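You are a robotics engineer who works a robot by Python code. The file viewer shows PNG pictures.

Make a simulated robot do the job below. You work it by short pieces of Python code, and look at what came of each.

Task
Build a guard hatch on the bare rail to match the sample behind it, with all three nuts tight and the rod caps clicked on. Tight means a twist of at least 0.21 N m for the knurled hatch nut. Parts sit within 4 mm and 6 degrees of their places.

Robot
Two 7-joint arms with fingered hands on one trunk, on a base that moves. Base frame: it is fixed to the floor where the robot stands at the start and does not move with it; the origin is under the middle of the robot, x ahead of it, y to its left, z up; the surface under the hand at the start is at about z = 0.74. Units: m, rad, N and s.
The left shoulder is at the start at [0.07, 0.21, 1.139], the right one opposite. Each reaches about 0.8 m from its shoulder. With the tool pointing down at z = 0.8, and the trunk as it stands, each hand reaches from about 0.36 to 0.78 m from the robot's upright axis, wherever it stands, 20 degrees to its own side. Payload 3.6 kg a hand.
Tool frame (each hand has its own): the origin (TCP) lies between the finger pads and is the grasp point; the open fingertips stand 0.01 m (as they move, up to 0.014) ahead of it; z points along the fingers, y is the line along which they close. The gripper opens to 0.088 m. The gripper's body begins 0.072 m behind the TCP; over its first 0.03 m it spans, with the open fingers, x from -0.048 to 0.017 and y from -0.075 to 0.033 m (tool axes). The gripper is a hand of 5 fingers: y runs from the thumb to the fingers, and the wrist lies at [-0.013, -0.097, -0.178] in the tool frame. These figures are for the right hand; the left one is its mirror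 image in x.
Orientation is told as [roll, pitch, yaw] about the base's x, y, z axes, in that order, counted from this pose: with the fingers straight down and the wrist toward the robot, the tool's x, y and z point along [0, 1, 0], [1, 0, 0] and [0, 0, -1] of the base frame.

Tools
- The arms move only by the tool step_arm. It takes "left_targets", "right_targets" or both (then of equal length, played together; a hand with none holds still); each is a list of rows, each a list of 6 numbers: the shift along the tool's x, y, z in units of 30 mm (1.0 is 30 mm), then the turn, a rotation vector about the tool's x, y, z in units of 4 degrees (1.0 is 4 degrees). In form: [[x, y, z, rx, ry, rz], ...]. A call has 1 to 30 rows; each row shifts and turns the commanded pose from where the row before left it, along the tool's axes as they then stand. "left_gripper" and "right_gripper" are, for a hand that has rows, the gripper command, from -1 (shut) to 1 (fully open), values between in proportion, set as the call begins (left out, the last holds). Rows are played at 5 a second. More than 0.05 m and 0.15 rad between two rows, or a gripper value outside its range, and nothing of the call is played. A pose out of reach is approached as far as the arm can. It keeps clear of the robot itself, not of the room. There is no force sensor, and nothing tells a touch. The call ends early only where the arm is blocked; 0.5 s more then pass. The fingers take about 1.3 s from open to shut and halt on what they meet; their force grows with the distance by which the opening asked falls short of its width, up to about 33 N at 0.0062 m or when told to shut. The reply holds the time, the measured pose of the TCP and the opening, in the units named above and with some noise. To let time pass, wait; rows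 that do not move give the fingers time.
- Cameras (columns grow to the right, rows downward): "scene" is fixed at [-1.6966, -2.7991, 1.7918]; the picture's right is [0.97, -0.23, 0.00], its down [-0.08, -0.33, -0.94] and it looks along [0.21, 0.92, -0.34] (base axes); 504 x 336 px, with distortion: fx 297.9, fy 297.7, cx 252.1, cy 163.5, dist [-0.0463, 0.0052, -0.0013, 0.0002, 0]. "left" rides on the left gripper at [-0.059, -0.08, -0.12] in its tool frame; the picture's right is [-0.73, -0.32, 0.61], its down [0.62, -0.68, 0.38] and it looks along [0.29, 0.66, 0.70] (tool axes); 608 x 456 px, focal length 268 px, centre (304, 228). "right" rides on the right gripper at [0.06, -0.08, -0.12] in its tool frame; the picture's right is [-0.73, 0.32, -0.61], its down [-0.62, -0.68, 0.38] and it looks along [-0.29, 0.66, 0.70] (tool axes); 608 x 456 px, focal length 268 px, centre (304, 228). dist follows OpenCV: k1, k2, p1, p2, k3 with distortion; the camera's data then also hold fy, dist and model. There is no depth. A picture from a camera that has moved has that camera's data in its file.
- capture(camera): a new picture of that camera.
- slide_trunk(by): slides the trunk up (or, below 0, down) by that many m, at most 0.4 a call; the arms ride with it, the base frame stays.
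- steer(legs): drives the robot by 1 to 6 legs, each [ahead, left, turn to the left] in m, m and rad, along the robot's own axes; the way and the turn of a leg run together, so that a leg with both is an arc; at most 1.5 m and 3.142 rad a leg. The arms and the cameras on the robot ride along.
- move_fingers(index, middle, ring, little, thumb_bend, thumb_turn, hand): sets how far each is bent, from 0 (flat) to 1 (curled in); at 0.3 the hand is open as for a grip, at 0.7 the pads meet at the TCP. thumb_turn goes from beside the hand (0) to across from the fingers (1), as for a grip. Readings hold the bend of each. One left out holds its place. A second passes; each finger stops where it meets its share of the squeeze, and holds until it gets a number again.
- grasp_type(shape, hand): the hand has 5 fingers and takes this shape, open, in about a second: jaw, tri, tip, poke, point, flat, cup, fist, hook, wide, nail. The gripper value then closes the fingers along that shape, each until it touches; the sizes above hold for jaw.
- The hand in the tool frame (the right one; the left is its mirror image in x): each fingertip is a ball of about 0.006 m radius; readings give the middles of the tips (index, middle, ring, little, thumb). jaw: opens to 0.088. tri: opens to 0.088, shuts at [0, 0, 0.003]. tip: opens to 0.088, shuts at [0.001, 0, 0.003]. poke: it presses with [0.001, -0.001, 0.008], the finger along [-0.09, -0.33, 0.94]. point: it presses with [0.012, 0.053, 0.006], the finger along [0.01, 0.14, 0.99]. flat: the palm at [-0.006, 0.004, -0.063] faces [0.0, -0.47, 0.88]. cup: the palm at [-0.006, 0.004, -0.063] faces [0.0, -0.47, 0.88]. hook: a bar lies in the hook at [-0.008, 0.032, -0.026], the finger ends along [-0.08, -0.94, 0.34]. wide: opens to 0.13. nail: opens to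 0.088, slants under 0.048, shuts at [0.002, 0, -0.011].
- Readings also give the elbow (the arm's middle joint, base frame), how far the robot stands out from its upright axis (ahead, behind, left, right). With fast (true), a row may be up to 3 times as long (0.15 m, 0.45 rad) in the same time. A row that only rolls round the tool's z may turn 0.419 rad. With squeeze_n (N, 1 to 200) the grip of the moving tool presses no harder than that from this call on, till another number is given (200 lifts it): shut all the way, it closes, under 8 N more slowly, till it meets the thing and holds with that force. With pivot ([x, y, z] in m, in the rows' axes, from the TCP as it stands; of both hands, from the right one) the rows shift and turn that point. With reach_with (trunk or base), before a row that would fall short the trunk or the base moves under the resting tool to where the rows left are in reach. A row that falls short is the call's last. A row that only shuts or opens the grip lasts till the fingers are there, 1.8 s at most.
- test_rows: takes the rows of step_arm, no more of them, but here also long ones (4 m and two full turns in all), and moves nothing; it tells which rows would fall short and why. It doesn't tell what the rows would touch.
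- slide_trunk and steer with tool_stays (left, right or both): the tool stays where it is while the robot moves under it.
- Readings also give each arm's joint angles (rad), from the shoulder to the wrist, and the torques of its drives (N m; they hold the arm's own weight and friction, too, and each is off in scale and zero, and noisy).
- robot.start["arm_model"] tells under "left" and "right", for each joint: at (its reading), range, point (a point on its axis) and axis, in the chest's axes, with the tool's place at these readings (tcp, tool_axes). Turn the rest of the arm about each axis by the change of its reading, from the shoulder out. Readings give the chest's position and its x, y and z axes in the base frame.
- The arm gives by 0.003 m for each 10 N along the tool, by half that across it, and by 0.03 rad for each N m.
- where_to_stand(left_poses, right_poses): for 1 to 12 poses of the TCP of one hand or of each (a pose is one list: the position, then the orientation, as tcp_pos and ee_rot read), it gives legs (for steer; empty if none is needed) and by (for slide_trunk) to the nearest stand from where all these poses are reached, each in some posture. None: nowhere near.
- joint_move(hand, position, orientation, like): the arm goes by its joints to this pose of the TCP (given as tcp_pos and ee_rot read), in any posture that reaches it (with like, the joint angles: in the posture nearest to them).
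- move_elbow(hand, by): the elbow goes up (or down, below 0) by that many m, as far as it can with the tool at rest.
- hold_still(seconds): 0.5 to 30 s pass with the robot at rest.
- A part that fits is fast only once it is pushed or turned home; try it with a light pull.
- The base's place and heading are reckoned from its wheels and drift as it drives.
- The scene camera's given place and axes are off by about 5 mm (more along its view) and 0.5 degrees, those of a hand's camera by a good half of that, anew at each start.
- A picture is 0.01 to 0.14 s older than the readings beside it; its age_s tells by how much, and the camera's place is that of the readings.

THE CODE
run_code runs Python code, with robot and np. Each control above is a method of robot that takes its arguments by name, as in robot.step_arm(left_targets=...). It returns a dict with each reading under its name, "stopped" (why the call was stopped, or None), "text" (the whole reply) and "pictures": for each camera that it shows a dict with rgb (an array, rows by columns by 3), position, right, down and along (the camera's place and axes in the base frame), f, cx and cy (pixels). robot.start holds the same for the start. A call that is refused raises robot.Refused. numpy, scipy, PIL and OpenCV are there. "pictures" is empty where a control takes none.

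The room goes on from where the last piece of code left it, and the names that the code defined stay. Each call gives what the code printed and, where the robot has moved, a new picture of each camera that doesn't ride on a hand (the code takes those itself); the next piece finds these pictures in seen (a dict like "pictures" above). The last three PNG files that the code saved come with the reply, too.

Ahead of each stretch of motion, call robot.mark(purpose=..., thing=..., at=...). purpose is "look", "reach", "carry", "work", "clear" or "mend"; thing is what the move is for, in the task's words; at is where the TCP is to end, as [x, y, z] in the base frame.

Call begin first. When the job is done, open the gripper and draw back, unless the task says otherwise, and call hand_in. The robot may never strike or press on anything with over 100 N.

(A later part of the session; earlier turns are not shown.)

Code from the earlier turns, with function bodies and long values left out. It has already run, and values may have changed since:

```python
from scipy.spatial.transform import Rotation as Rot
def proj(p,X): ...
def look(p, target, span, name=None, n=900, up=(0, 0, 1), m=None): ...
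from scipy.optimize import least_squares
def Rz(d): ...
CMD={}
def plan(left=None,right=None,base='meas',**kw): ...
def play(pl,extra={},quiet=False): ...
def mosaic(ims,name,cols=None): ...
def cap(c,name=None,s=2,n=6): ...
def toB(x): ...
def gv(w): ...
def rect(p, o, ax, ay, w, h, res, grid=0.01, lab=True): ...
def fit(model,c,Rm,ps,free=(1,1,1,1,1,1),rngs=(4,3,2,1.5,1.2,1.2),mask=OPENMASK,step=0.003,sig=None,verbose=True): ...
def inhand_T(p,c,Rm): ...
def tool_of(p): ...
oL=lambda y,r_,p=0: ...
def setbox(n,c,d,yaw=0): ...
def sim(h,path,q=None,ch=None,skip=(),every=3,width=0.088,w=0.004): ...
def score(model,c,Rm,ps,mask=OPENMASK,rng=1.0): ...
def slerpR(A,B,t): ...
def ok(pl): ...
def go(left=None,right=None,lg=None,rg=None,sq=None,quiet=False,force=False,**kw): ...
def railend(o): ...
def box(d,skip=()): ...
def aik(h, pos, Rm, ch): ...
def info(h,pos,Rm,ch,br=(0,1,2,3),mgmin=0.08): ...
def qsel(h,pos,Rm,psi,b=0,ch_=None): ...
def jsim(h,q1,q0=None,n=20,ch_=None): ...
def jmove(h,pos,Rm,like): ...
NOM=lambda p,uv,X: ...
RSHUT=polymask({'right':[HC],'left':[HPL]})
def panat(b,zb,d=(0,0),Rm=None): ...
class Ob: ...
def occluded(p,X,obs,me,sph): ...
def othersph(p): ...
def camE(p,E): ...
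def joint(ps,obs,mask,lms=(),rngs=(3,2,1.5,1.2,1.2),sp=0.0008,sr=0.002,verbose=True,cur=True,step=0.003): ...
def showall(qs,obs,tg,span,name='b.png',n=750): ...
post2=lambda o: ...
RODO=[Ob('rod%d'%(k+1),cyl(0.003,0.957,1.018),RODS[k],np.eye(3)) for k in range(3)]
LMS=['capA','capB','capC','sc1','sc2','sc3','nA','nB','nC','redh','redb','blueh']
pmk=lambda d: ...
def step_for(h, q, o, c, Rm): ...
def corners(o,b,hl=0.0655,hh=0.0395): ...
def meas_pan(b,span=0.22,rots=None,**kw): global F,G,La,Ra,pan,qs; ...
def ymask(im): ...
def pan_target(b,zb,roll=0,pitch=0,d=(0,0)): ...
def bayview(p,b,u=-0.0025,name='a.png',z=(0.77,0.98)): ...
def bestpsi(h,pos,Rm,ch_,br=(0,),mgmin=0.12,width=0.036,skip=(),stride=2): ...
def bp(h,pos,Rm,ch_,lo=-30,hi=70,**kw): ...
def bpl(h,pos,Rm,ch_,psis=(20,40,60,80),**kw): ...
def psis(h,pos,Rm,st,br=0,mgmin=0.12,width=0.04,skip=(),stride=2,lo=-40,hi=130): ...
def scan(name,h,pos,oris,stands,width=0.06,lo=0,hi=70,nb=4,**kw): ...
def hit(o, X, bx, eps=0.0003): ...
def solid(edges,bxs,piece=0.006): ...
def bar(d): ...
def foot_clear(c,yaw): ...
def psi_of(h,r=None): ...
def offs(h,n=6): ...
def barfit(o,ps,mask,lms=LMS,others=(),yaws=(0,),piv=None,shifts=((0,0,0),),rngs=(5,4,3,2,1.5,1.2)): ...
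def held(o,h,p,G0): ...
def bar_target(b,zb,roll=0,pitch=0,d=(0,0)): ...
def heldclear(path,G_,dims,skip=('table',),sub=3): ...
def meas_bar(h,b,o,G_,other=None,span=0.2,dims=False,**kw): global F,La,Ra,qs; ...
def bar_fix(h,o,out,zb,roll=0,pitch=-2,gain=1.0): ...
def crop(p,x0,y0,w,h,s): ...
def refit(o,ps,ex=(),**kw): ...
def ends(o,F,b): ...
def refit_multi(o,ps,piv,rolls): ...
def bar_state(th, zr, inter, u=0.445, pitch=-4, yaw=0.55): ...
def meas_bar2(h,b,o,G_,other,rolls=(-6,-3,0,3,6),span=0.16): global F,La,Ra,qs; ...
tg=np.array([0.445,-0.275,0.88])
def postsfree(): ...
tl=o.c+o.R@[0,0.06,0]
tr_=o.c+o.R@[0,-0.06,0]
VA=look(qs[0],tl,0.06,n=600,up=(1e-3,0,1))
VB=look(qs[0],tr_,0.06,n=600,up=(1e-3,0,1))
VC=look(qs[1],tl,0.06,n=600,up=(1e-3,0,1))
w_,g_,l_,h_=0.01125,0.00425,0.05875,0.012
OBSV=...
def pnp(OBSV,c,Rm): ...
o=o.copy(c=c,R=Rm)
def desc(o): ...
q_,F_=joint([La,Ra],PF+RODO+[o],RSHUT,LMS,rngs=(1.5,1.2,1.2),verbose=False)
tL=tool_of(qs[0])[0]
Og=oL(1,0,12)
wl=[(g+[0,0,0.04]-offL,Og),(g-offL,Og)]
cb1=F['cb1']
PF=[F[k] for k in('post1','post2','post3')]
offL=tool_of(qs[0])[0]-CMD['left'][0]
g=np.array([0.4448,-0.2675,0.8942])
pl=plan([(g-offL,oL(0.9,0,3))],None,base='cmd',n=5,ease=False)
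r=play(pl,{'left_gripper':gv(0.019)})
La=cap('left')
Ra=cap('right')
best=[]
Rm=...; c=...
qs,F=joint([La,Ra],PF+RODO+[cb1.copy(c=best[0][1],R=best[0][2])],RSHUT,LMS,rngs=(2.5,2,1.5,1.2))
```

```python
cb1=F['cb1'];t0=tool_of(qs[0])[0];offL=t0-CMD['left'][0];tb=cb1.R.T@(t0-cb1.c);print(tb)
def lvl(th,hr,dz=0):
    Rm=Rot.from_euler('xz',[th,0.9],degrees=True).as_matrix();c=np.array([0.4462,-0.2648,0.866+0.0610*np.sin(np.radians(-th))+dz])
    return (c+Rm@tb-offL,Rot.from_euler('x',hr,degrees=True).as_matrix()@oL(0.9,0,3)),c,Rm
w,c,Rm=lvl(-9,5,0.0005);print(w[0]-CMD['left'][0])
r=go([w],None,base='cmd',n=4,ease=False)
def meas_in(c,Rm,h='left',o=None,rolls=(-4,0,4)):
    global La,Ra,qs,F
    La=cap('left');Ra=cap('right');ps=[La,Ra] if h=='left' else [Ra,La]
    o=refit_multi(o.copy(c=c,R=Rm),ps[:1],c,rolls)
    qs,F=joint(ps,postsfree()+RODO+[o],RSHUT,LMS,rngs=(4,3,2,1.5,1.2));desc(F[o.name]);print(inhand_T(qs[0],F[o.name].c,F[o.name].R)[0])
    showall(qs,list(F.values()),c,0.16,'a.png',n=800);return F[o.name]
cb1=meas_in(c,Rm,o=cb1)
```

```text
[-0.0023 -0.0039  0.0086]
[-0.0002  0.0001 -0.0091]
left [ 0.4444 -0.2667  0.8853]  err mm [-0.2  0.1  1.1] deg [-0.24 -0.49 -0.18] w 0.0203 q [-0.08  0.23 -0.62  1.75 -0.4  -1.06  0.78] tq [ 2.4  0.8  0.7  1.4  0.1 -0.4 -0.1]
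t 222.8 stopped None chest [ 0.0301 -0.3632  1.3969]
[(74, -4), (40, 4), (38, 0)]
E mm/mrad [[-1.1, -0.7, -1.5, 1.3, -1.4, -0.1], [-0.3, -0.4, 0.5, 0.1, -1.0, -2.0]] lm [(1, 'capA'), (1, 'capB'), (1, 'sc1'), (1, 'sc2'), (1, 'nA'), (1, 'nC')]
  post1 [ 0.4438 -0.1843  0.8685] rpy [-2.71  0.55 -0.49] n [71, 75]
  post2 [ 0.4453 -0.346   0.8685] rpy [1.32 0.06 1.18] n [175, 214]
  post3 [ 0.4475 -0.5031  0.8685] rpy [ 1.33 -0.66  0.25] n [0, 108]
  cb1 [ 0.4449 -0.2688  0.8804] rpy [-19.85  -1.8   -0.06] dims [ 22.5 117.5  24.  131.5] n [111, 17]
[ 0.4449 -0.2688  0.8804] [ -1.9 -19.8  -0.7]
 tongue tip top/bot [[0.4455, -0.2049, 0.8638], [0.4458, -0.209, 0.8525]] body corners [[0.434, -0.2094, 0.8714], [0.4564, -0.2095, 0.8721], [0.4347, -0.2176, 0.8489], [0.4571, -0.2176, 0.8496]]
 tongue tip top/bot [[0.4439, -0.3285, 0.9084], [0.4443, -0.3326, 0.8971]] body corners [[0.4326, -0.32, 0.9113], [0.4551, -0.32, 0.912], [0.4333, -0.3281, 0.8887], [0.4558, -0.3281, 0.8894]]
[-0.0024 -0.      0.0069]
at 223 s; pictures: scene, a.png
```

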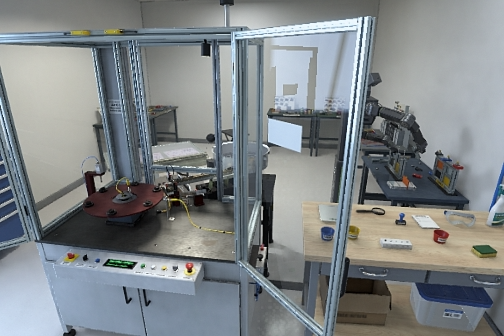

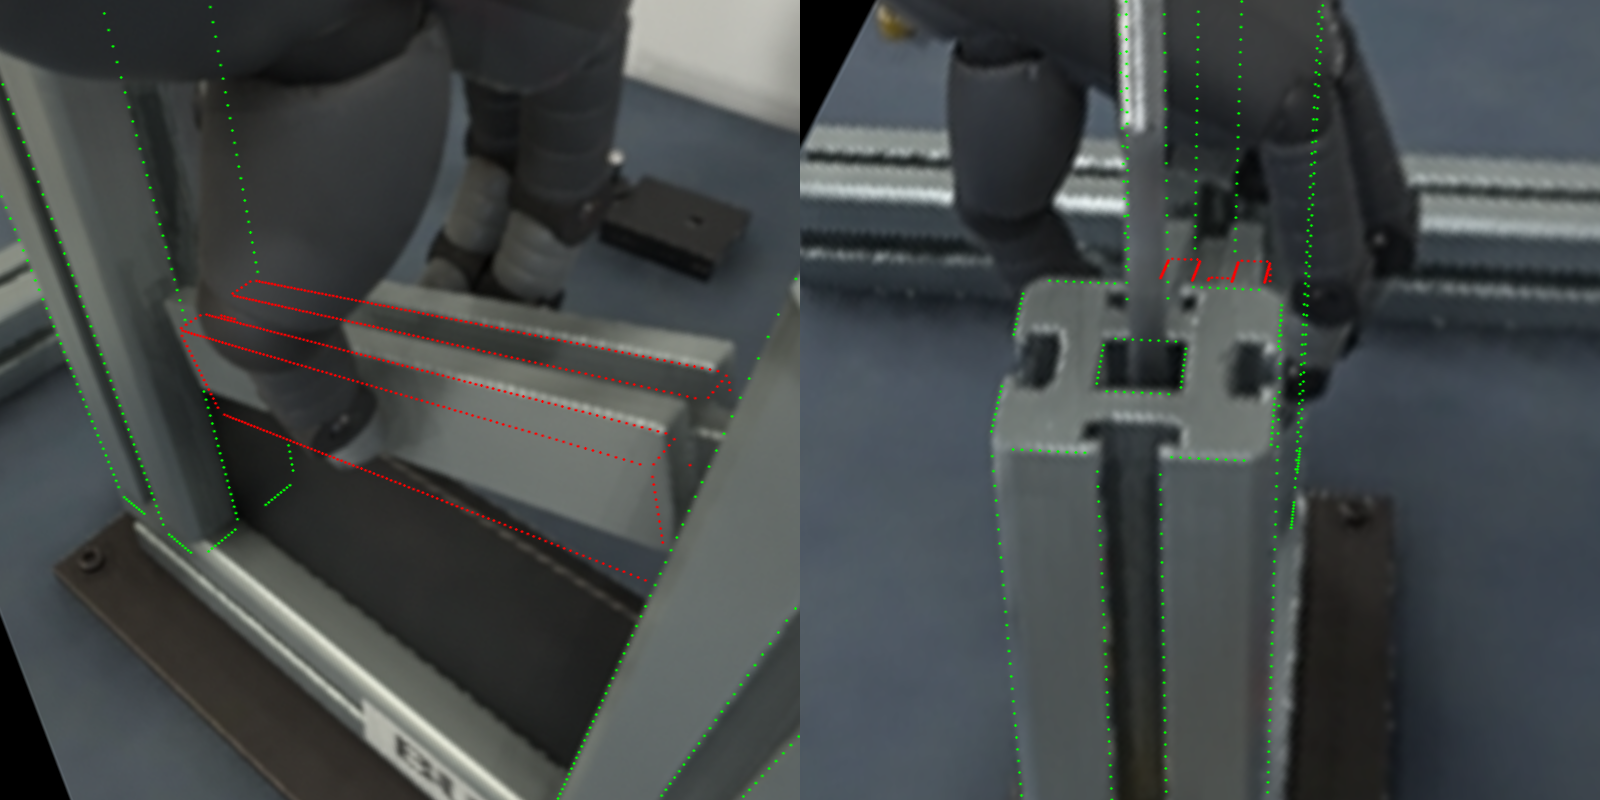

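```python
o=cb1.copy(c=np.array([0.4463,-0.2663,0.8849]),R=Rot.from_euler('yxz',[0.2,-17.7,2.3],degrees=True).as_matrix())
best=[]
for dz in(0,0.002,0.004):
    q_,F_=joint([La,Ra],PF+RODO+[o.copy(c=o.c+[0,0,dz])],RSHUT,LMS,rngs=(4,3,2,1.5,1.2),verbose=False);best.append((score(o.model(),F_['cb1'].c,F_['cb1'].R,q_,mask=RSHUT),q_,F_))
print([round(b[0]) for b in best]);_,qs,F=max(best,key=lambda x:x[0]);cb1=F['cb1'];desc(cb1);print(F['post1'],F['post2'])
tl=cb1.c+cb1.R@[0,0.06,0.006]
def enh(im): 
    im=im.astype(float);lo,hi=np.percentile(im,(1,99.5));return np.clip((im-lo)/(hi-lo)*255,0,255).astype(np.uint8)
mosaic([enh(look(qs[0],tl,0.06,n=700,up=(1e-3,0,1))['rgb']),enh(look(qs[1],tl,0.05,n=700,up=(1e-3,0,1))['rgb'])],'a.png')
showall(qs,list(F.values()),tl,(0.06,0.05),'b.png',n=700);showall(qs,list(F.values()),cb1.c,0.16,'c.png',n=700)
```

```text
[222, 147, 151]
[ 0.4464 -0.2662  0.885 ] [ -0.5 -17.3   2.1]
 tongue tip top/bot [[0.4439, -0.2017, 0.8711], [0.4442, -0.2053, 0.8597]] body corners [[0.4328, -0.207, 0.8788], [0.4553, -0.2061, 0.879], [0.4333, -0.2142, 0.8559], [0.4558, -0.2133, 0.8561]]
 tongue tip top/bot [[0.4486, -0.3271, 0.9102], [0.4488, -0.3307, 0.8988]] body corners [[0.437, -0.3191, 0.9138], [0.4595, -0.3183, 0.914], [0.4374, -0.3263, 0.8909], [0.4599, -0.3254, 0.8911]]
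post1 [ 0.4451 -0.1808  0.8685] rpy [-0.78 -0.21  0.23] post2 [ 0.4453 -0.3459  0.8685] rpy [1.35 0.1  1.15]
at 223 s; pictures: a.png, b.png, c.png
```

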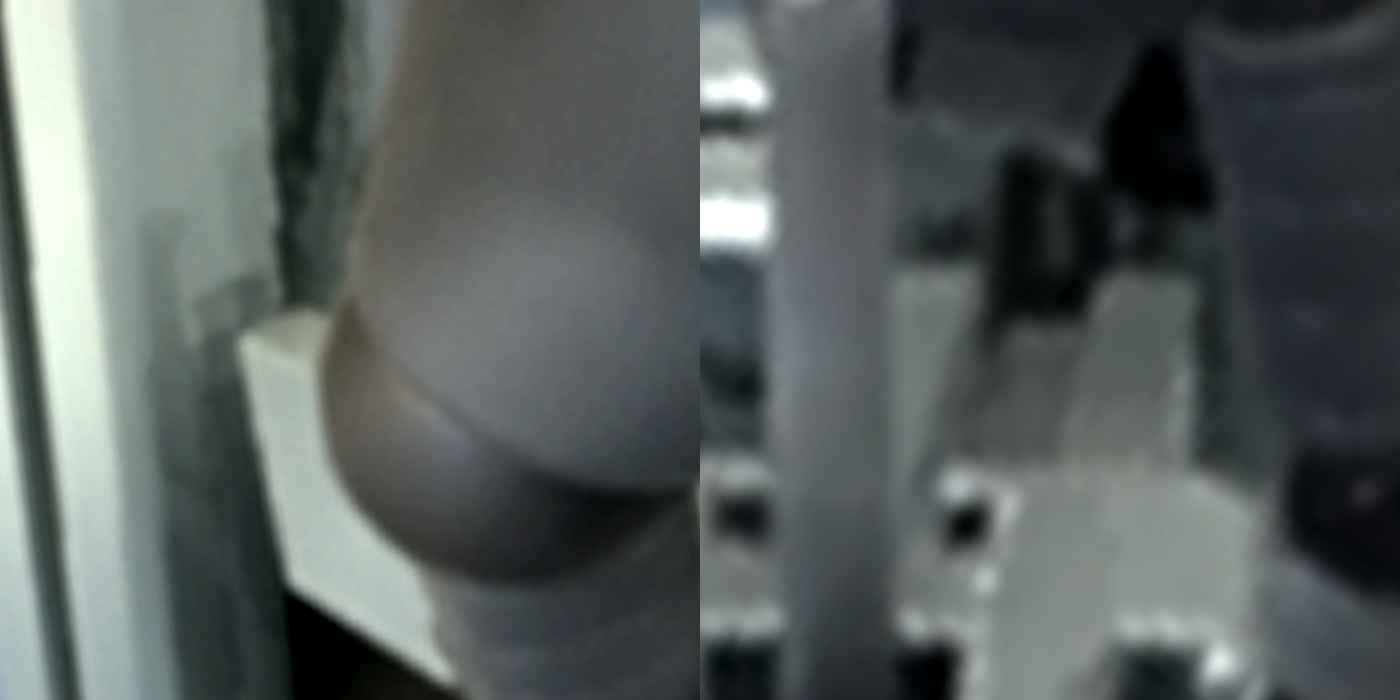

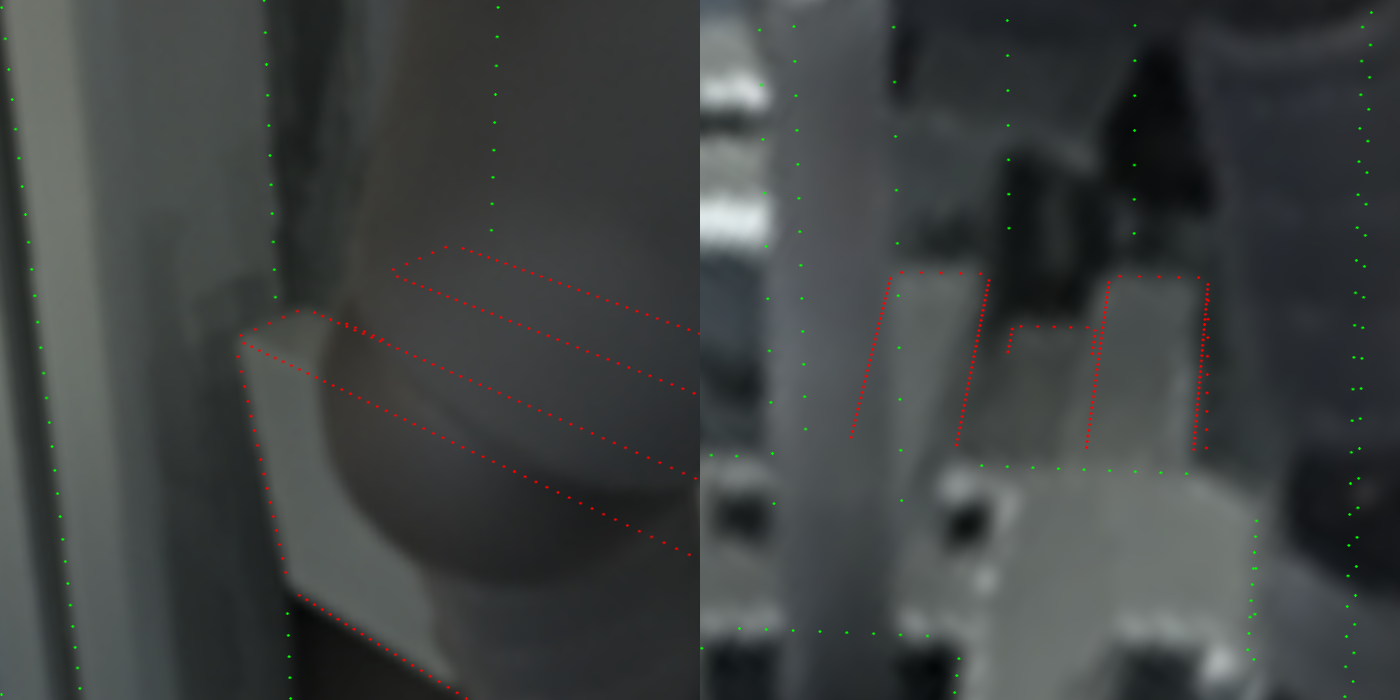

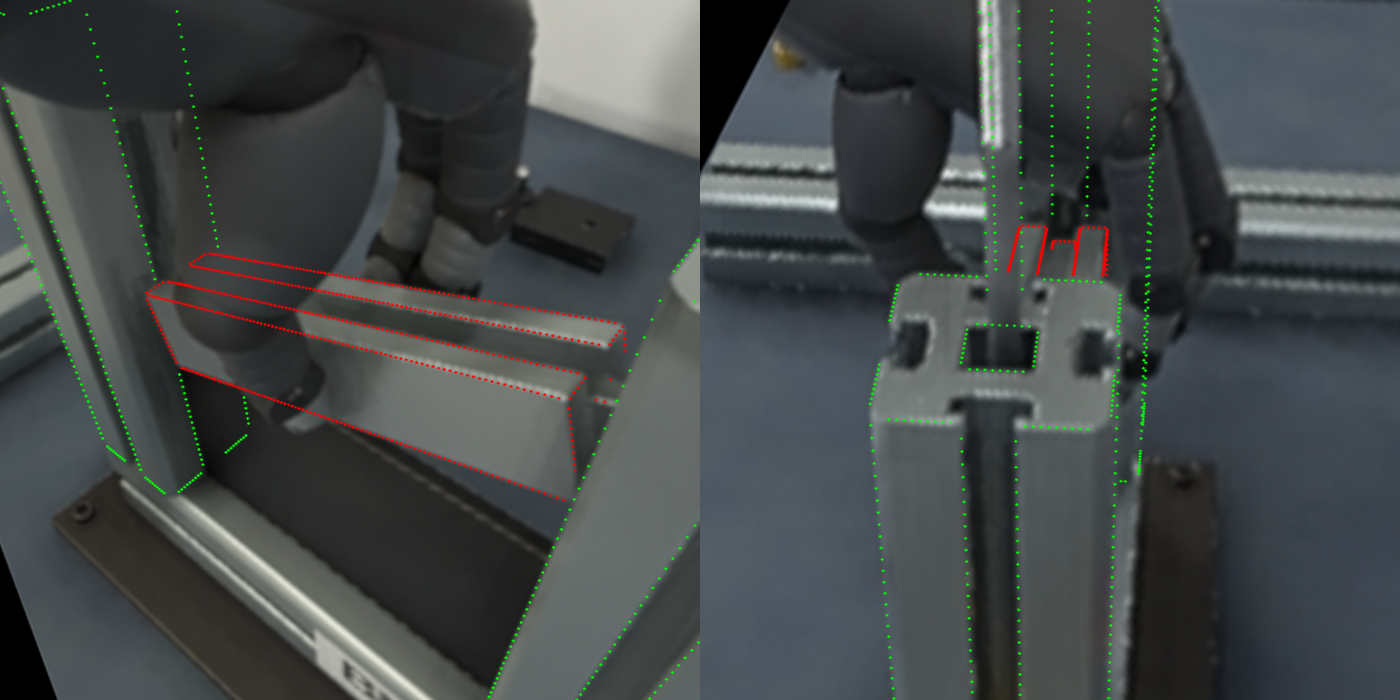

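```python
p0,R0_=CMD['left']
w1=(p0+[0.0005,0,0.002],Rz(-0.5)@R0_);w2=(p0+[0.0018,0.0008,0.002],Rz(-2.8)@R0_)
P_=[CMD['left'],w1]+[(w1[0]+(w2[0]-w1[0])*t,slerpR(w1[1],w2[1],t)) for t in(0.25,0.5,0.75,1)]
r=play({'left':P_})
def meas_in(o,h='left',dzs=(0,-0.003),rolls=(0,4),span=0.16,tgt=None):
    global La,Ra,qs,F,PF
    La=cap('left');Ra=cap('right');ps=[La,Ra] if h=='left' else [Ra,La];best=[]
    for P0 in(PF,postsfree()):
      for dz in dzs:
        for dr in rolls:
            oo=o.copy(c=o.c+[0,0,dz-0.06*np.radians(dr)],R=Rot.from_euler('x',dr,degrees=True).as_matrix()@o.R)
            q_,F_=joint(ps,P0+RODO+[oo],RSHUT,LMS,rngs=(4,3,2,1.5,1.2),verbose=False);best.append((sum(score(x.model(),x.c,x.R,q_,mask=RSHUT)*(2 if k==o.name else 1) for k,x in F_.items() if k[:3]!='rod'),q_,F_))
    print([round(b[0]) for b in best]);_,qs,F=max(best,key=lambda x:x[0]);o=F[o.name];desc(o);PF=[F[k] for k in('post1','post2','post3')];print(*PF,sep='\n');print(inhand_T(qs[0],o.c,o.R)[0])
    showall(qs,list(F.values()),o.c,span,'a.png',n=750);return o
cb1=meas_in(cb1)
tl=cb1.c+cb1.R@[0,0.06,0.006]
mosaic([enh(look(qs[0],tl,0.06,n=600,up=(1e-3,0,1))['rgb']),enh(look(qs[1],tl,0.05,n=600,up=(1e-3,0,1))['rgb'])],'b.png')
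```

```text
left [ 0.4447 -0.2671  0.8863]  err mm [-1.7 -1.   0.1] deg [-0.19 -0.16 -0.06] w 0.0203 q [-0.07  0.25 -0.63  1.76 -0.36 -1.04  0.74] tq [ 4.5  2.3  1.5  2.6 -0.3  0.  -0.2]
t 224.5 stopped None chest [ 0.0305 -0.3635  1.3968]
[880, 699, 875, 700, 826, 657, 830, 657]
[ 0.4466 -0.2661  0.885 ] [ -1.  -17.3   2.1]
 tongue tip top/bot [[0.4441, -0.2016, 0.8712], [0.4445, -0.2052, 0.8597]] body corners [[0.433, -0.207, 0.8788], [0.4555, -0.206, 0.8792], [0.4336, -0.2141, 0.8559], [0.4561, -0.2131, 0.8563]]
 tongue tip top/bot [[0.4487, -0.327, 0.9102], [0.449, -0.3306, 0.8987]] body corners [[0.437, -0.3191, 0.9137], [0.4595, -0.3182, 0.914], [0.4377, -0.3262, 0.8907], [0.4602, -0.3253, 0.8911]]
post1 [ 0.445  -0.1814  0.8685] rpy [-0.71 -0.32  0.13]
post2 [ 0.4454 -0.3459  0.8685] rpy [1.34 0.16 1.13]
post3 [ 0.4473 -0.5053  0.8685] rpy [-0.03 -0.56 -0.05]
[-0.0001  0.0014  0.0025]
at 224 s; pictures: scene, a.png, b.png
```

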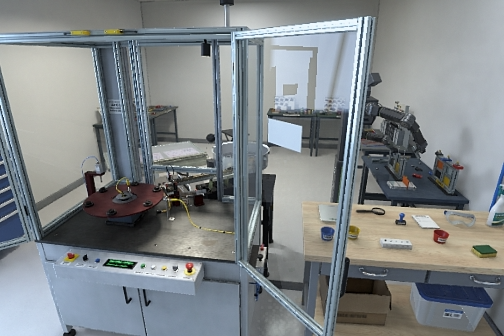

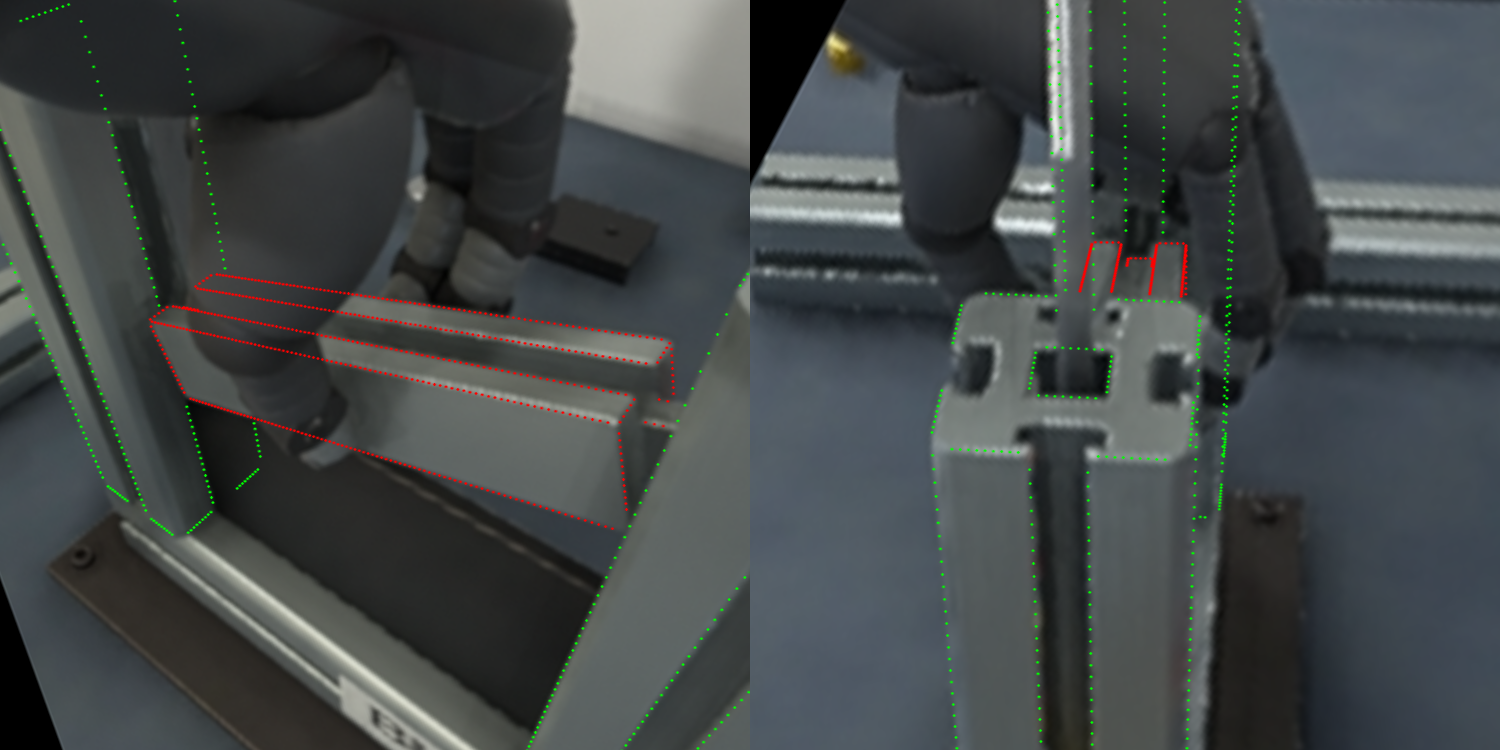

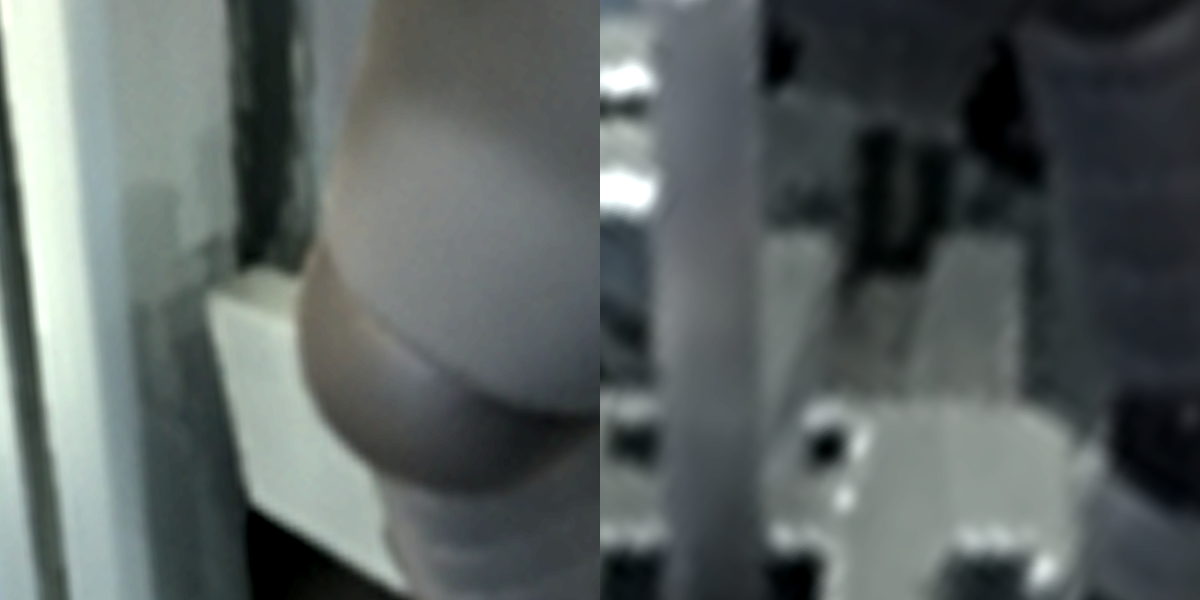

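```python
p0,R0_=CMD['left']
w1=(p0+[-0.0003,0,0.0055],Rot.from_euler('x',-4,degrees=True).as_matrix()@R0_)
P_=[CMD['left']]*4+[(p0+(w1[0]-p0)*t,slerpR(R0_,w1[1],t)) for t in(0.33,0.67,1)]
r=play({'left':P_},{'left_gripper':-1.0});print(r['left_fingertips'])
cb1=meas_in(cb1,dzs=(0,0.003),rolls=(0,-3))
tl=cb1.c+cb1.R@[0,0.06,0.006]
mosaic([enh(look(qs[0],tl,0.06,n=600,up=(1e-3,0,1))['rgb']),enh(look(qs[1],tl,0.05,n=600,up=(1e-3,0,1))['rgb'])],'b.png')
```

```text
left [ 0.4451 -0.2656  0.8918]  err mm [-1.1  0.5  0.1] deg [-0.23 -0.17 -0.06] w 0.0149 q [-0.08  0.28 -0.61  1.79 -0.28 -1.    0.74] tq [ 4.8  0.2  0.8  3.7 -0.2  0.7 -0.1]
t 227.0 stopped None chest [ 0.0306 -0.3631  1.396 ]
[[-0.0021, 0.0145, 0.0041], [0.0071, 0.0142, 0.0014], [0.0219, -0.0042, -0.0554], [0.0297, -0.0036, -0.0581], [0.0005, -0.0142, 0.0018]]
[722, 864, 856, 860, 719, 855, 855, 854]
[ 0.4472 -0.2652  0.8904] [ -1.5 -20.1   1.4]
 tongue tip top/bot [[0.4454, -0.2015, 0.8735], [0.4458, -0.2056, 0.8622]] body corners [[0.4341, -0.2063, 0.8812], [0.4566, -0.2056, 0.8818], [0.435, -0.2146, 0.8587], [0.4575, -0.2138, 0.8592]]
 tongue tip top/bot [[0.4485, -0.3248, 0.9186], [0.4489, -0.329, 0.9074]] body corners [[0.4369, -0.3166, 0.9216], [0.4593, -0.3159, 0.9222], [0.4377, -0.3249, 0.8991], [0.4602, -0.3241, 0.8996]]
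post1 [ 0.4442 -0.1842  0.8685] rpy [-0.99  0.54  0.18]
post2 [ 0.4457 -0.3448  0.8685] rpy [0.35 0.09 1.33]
post3 [ 0.4474 -0.5048  0.8685] rpy [ 0.25 -0.63 -0.23]
[0.0002 0.0015 0.0022]
at 227 s; pictures: scene, a.png, b.png
```

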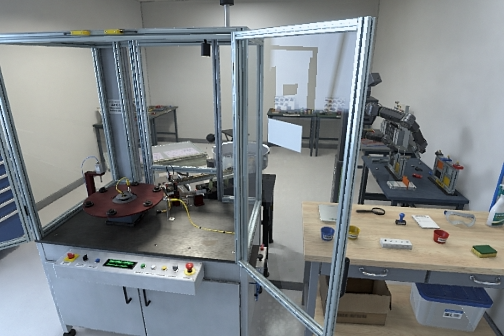

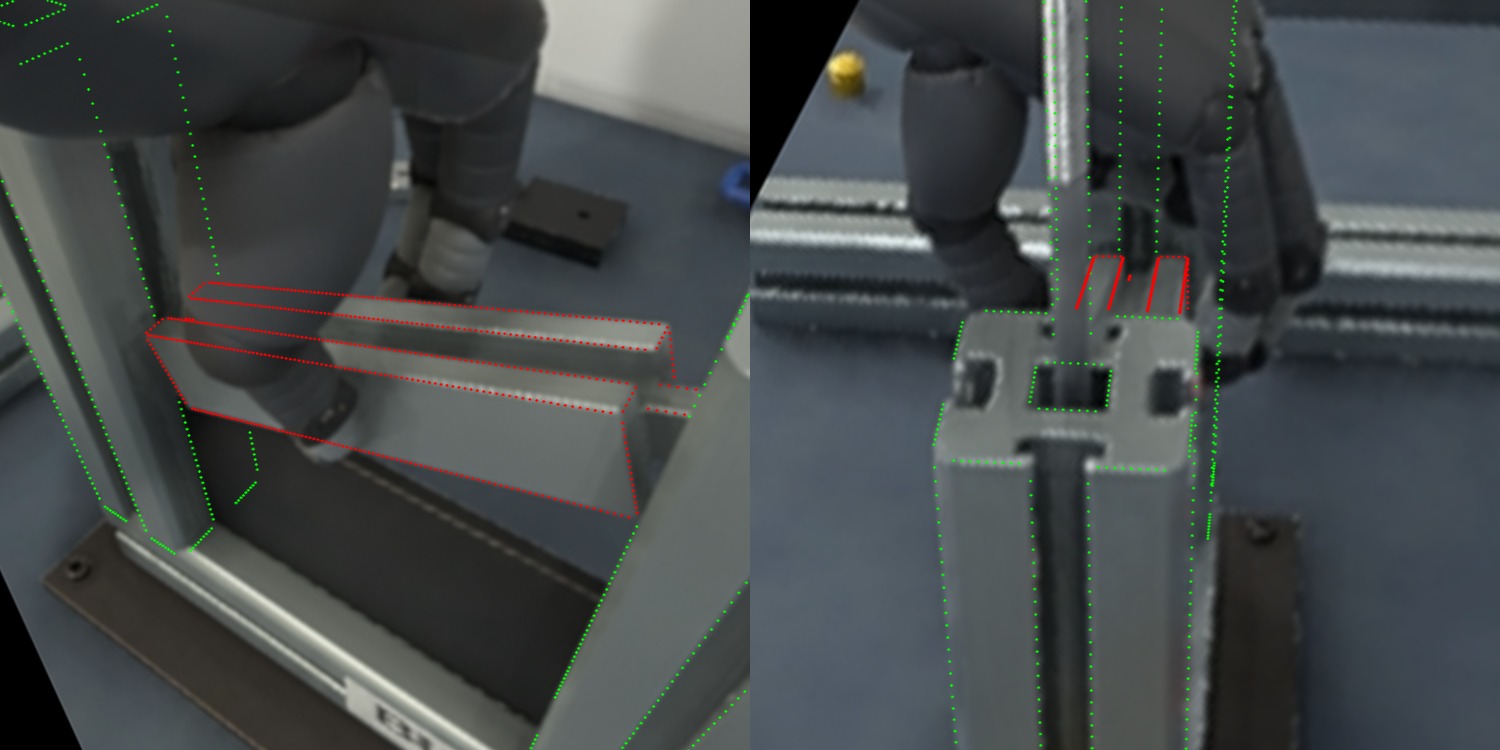

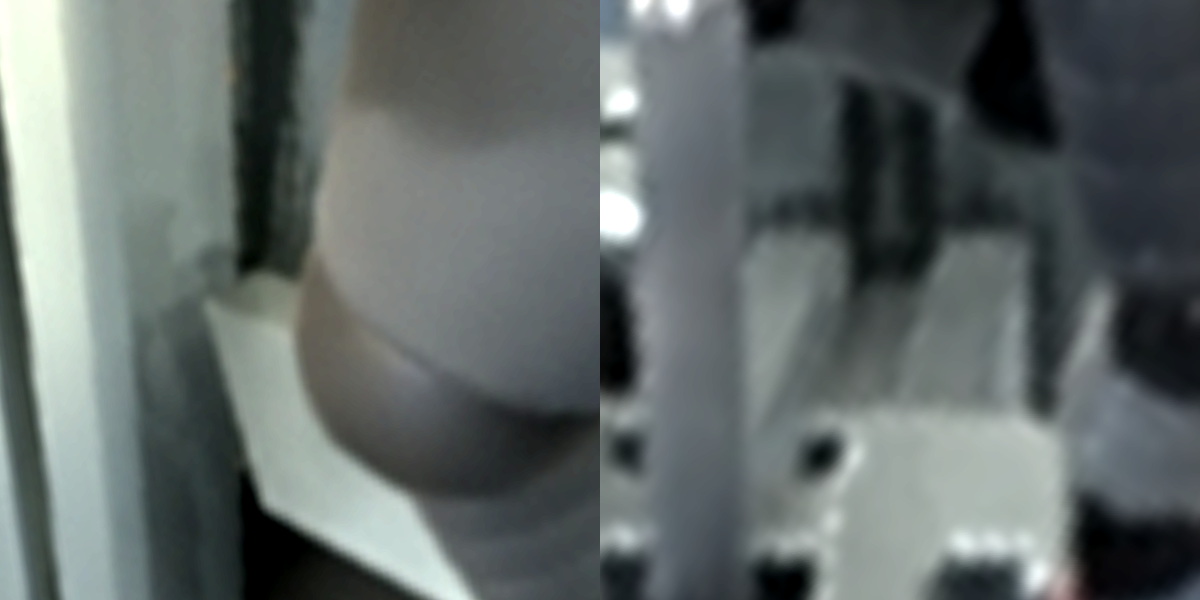

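```python
t0=tool_of(qs[0])[0];offL=t0-CMD['left'][0];tb=cb1.R.T@(t0-cb1.c);print(tb);R00=CMD['left'][1]
def lvl(th,dz=0):
    Rm=Rot.from_euler('xz',[th,1.2],degrees=True).as_matrix();c=np.array([0.4468,-0.2648,0.866+0.0625*np.sin(np.radians(-th))+dz])
    return (c+Rm@tb-offL,Rot.from_euler('xz',[(th+20)*0.62,(th+20)*0.06],degrees=True).as_matrix()@R00),c,Rm
W_=[lvl(th,dz)[0] for th,dz in((-18,0.002),(-15,0.001),(-11.5,0.0005),(-8,0.0003),(-5,0),(-2.5,0),(-1,0))]
print([(w[0]-CMD['left'][0]).round(4).tolist() for w in W_])
pl={'left':[CMD['left']]+W_};sim('left',pl['left'],width=0.025,every=0);assert ok(pl)
robot.mark(purpose='carry',thing='crossbar',at=toB(W_[-1][0]))
r=play(pl)
_,c,Rm=lvl(-1)
cb1=meas_in(cb1.copy(c=c,R=Rm),dzs=(0,),rolls=(0,-4,-8))
```

```text
[-0.0016 -0.0008  0.002 ]
[[-0.0003, 0.0004, -0.0031], [-0.0003, 0.0003, -0.0072], [-0.0003, 0.0001, -0.0115], [-0.0003, -0.0, -0.0155], [-0.0003, -0.0001, -0.019], [-0.0003, -0.0002, -0.0218], [-0.0003, -0.0003, -0.0234]]
worst [((0.009, 'thumb', 7), 'pan_k'), ((0.018, 'kn', 0), 'post1'), ((0.021, 'palm', 7), 'post2'), ((0.032, 'palm', 0), 'rod1')]
left [ 0.4464 -0.2661  0.8702]  err mm [0.6 0.1 2. ] deg [-0.22 -0.13  0.1 ] w 0.013 q [-0.    0.23 -0.74  1.65 -0.49 -1.13  0.82] tq [ 4.2 -0.5 -0.3  3.4  0.3  1.  -0. ]
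t 229.0 stopped None chest [ 0.0305 -0.3629  1.3955]
[704, 579, 568, 703, 576, 566]
[ 0.4472 -0.263   0.8698] [0.7 0.3 1.1]
 tongue tip top/bot [[0.446, -0.1974, 0.8762], [0.4459, -0.1973, 0.8642]] body corners [[0.435, -0.2046, 0.8823], [0.4574, -0.2041, 0.882], [0.4347, -0.2044, 0.8583], [0.4572, -0.204, 0.858]]
 tongue tip top/bot [[0.4485, -0.3287, 0.8755], [0.4483, -0.3287, 0.8635]] body corners [[0.4372, -0.322, 0.8816], [0.4596, -0.3216, 0.8814], [0.4369, -0.3219, 0.8576], [0.4594, -0.3215, 0.8574]]
post1 [ 0.4453 -0.1813  0.8685] rpy [1.42 0.76 0.59]
post2 [ 0.4452 -0.3463  0.8685] rpy [ 1.12 -0.59 -1.06]
post3 [ 0.4474 -0.5038  0.8685] rpy [ 0.89 -0.67 -0.32]
[0.0025 0.0006 0.0014]
at 229 s; pictures: scene, a.png
```

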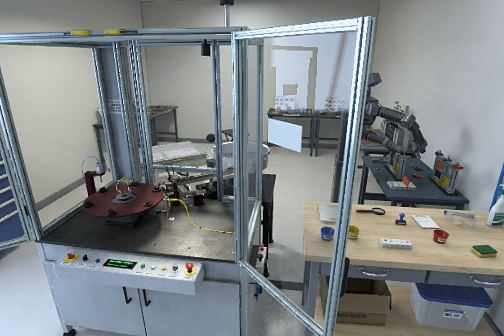

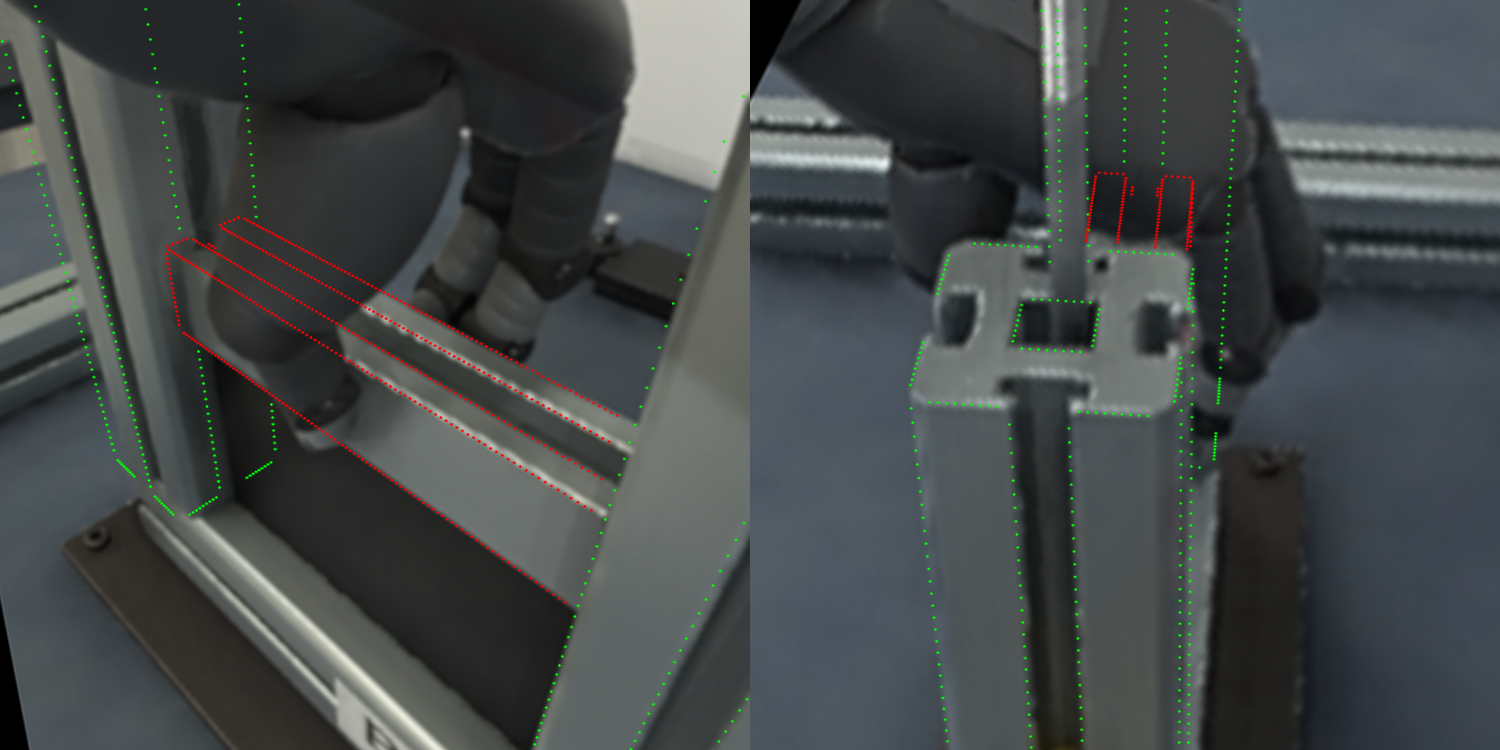

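```python
p0,R0_=CMD['left'];OBSL=(np.array([0.54,-0.17,1.02]),oL(-28,42,5))
setbox('cb_l',(0.4449,-0.2649,0.8685),(0.023,0.118,0.024))
wl=[((0.446,-0.270,0.90),oL(0,-5,5),0.015),((0.455,-0.270,0.975),oL(0,5,10)),((0.51,-0.255,1.005),oL(-10,20,10)),OBSL]
pl=plan(wl,None,base='cmd',v=0.03,smooth=0.015);pl['left']=[pl['left'][0]]*2+pl['left'];sim('left',pl['left'],width=0.04,every=4,skip=('cb_l','pan_k'));assert ok(pl)
robot.mark(purpose='clear',thing='crossbar',at=toB(OBSL[0]))
r=play(pl,{'left_gripper':gv(0.04)})
La=cap('left','b.png');Ra=cap('right')
cb1=cb1.copy(c=np.array([0.4455,-0.265,0.8685]),R=Rz(0.6))
qs,F=joint([La,Ra],postsfree()+RODO+[cb1],RSHUT,LMS,rngs=(4,3,2,1.5,1.2));showall(qs,list(F.values()),(0.445,-0.29,0.89),0.24,'a.png')
```

```text
0 [ 0.446 -0.266  0.868] q [ 0.    0.22 -0.73  1.64 -0.49 -1.13  0.82] err 0.000 elbow [ 0.12 -0.1   1.09] (0.021, 'post2', 'palm')
4 [ 0.446 -0.268  0.886] q [-0.03  0.24 -0.7   1.73 -0.44 -1.11  0.81] err 0.000 elbow [ 0.11 -0.09  1.09] (0.028, 'post1', 'kn')
8 [ 0.463 -0.268  0.977] q [-0.05  0.38 -0.59  2.04 -0.16 -1.07  0.77] err 0.000 elbow [ 0.11 -0.05  1.1 ] (0.031, 'rod1', 'kn')
12 [ 0.519 -0.229  1.01 ] q [ 0.24  0.72 -0.61  1.82  0.88 -0.7   0.41] err 0.000 elbow [0.18 0.04 1.17] (0.04, 'rod1', 'th')
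16 [ 0.54 -0.17  1.02] q [ 0.46  0.76 -0.63  1.36  1.85 -0.93 -0.4 ] err 0.000 elbow [0.23 0.05 1.2 ] (0.067, 'rod1', 'thumb')
worst [((0.021, 'palm', 0), 'post2'), ((0.028, 'kn', 4), 'post1'), ((0.03, 'palm', 9), 'rod1'), ((0.039, 'palm', 0), 'rod2')]
left [ 0.5389 -0.1699  1.0185]  err mm [-1.1  0.1 -1.5] deg [-0.41 -0.55 -0.29] w 0.04 q [ 0.44  0.76 -0.6   1.36  1.84 -0.94 -0.41] tq [ 9.9  6.9  3.9  2.   0.5  0.1 -0.1]
t 233.9 stopped None chest [ 0.0321 -0.3625  1.3962]
E mm/mrad [[0.8, -1.0, 0.1, 0.8, -1.4, -1.9], [-0.6, -1.4, 1.0, 0.0, -1.5, 0.3]] lm [(0, 'capB'), (0, 'sc1'), (0, 'sc2'), (0, 'sc3'), (0, 'nB'), (0, 'redh'), (0, 'redb'), (1, 'capA'), (1, 'capB'), (1, 'sc1'), (1, 'nA'), (1, 'nB'), (1, 'nC')]
  post1 [ 0.4449 -0.1846  0.8685] rpy [ 0.88 -0.2   1.85] n [94, 160]
  post2 [ 0.4462 -0.3453  0.8685] rpy [-0.3  -0.39 -0.14] n [165, 245]
  post3 [ 0.4465 -0.5052  0.8685] rpy [-0.05  0.09  0.19] n [159, 105]
  cb1 [ 0.4439 -0.2633  0.8586] rpy [3.1  3.62 0.01] dims [ 22.5 117.5  24.  131.5] n [178, 29]
at 234 s; pictures: scene, b.png, a.png
```

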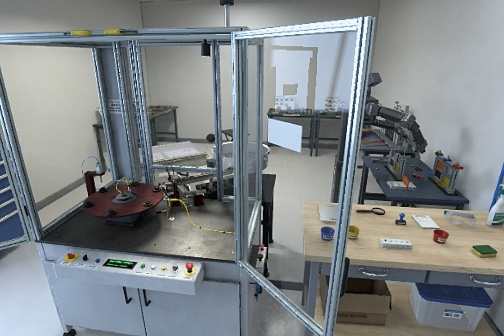

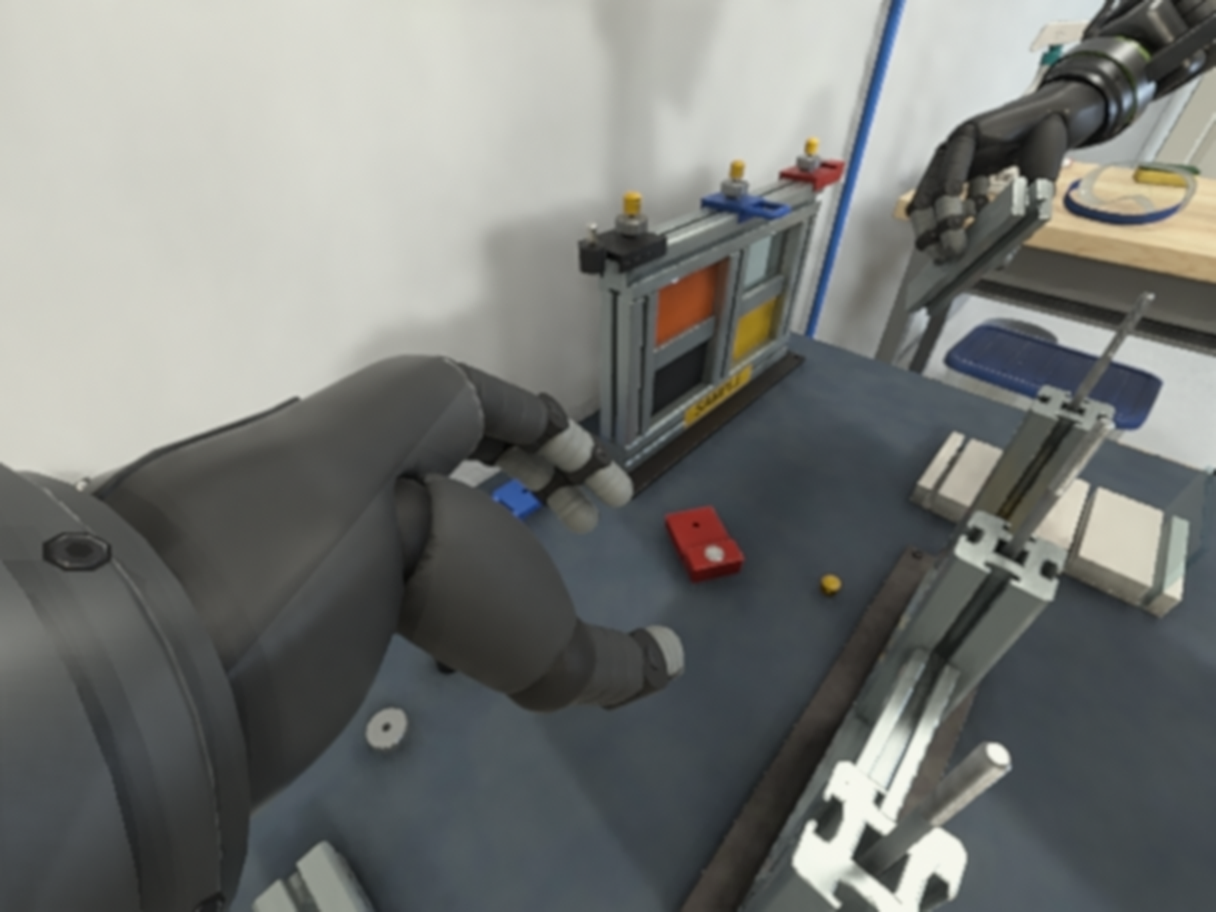

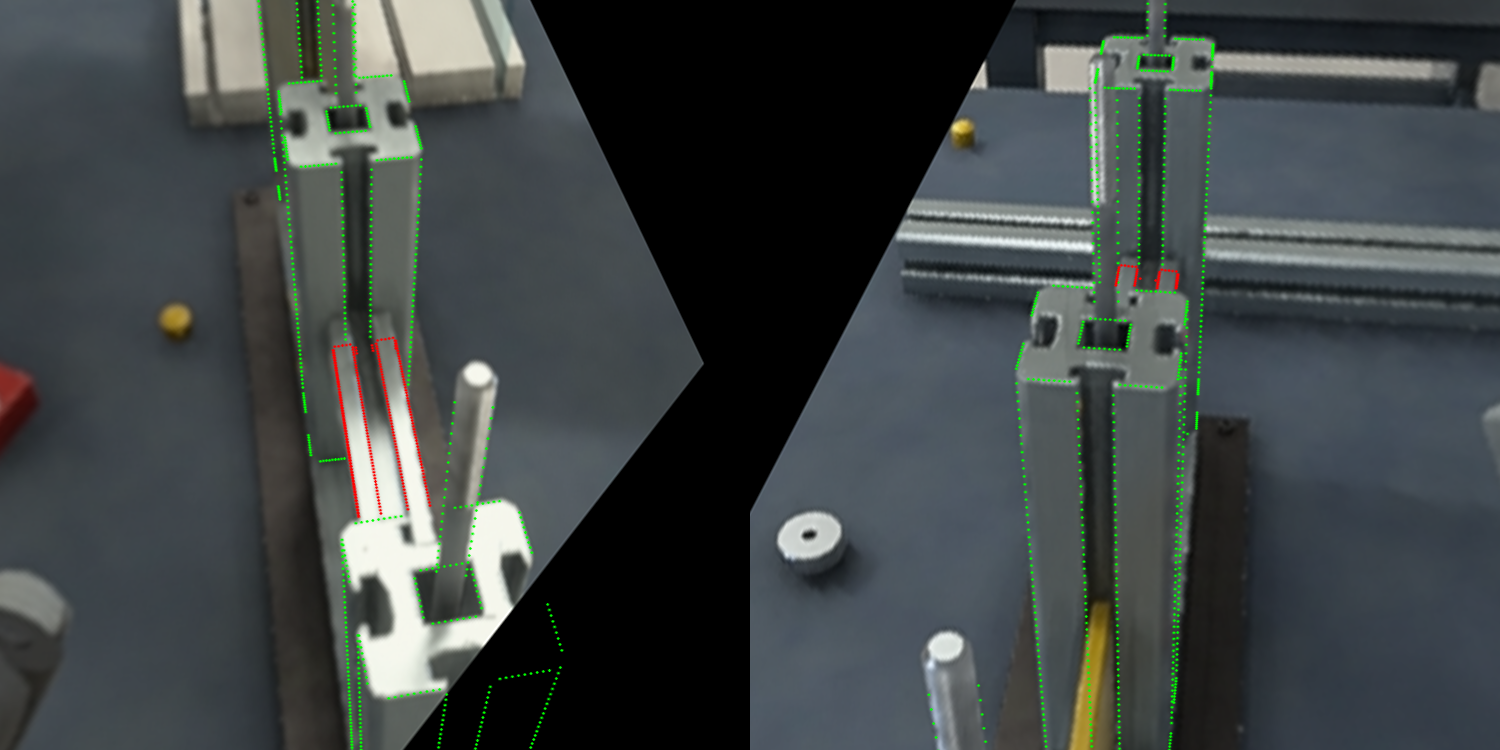

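```python
im1=rect(qs[0],(0,-0.3245,0),(1,0,0),(0,0,1),(0.42,0.47),(0.85,0.955),0.00015)
im2=rect(qs[1],(0,-0.2055,0),(1,0,0),(0,0,1),(0.42,0.47),(0.85,0.955),0.00015)
mosaic([im1,im2],'a.png')
```

```text
at 234 s; pictures: a.png
```

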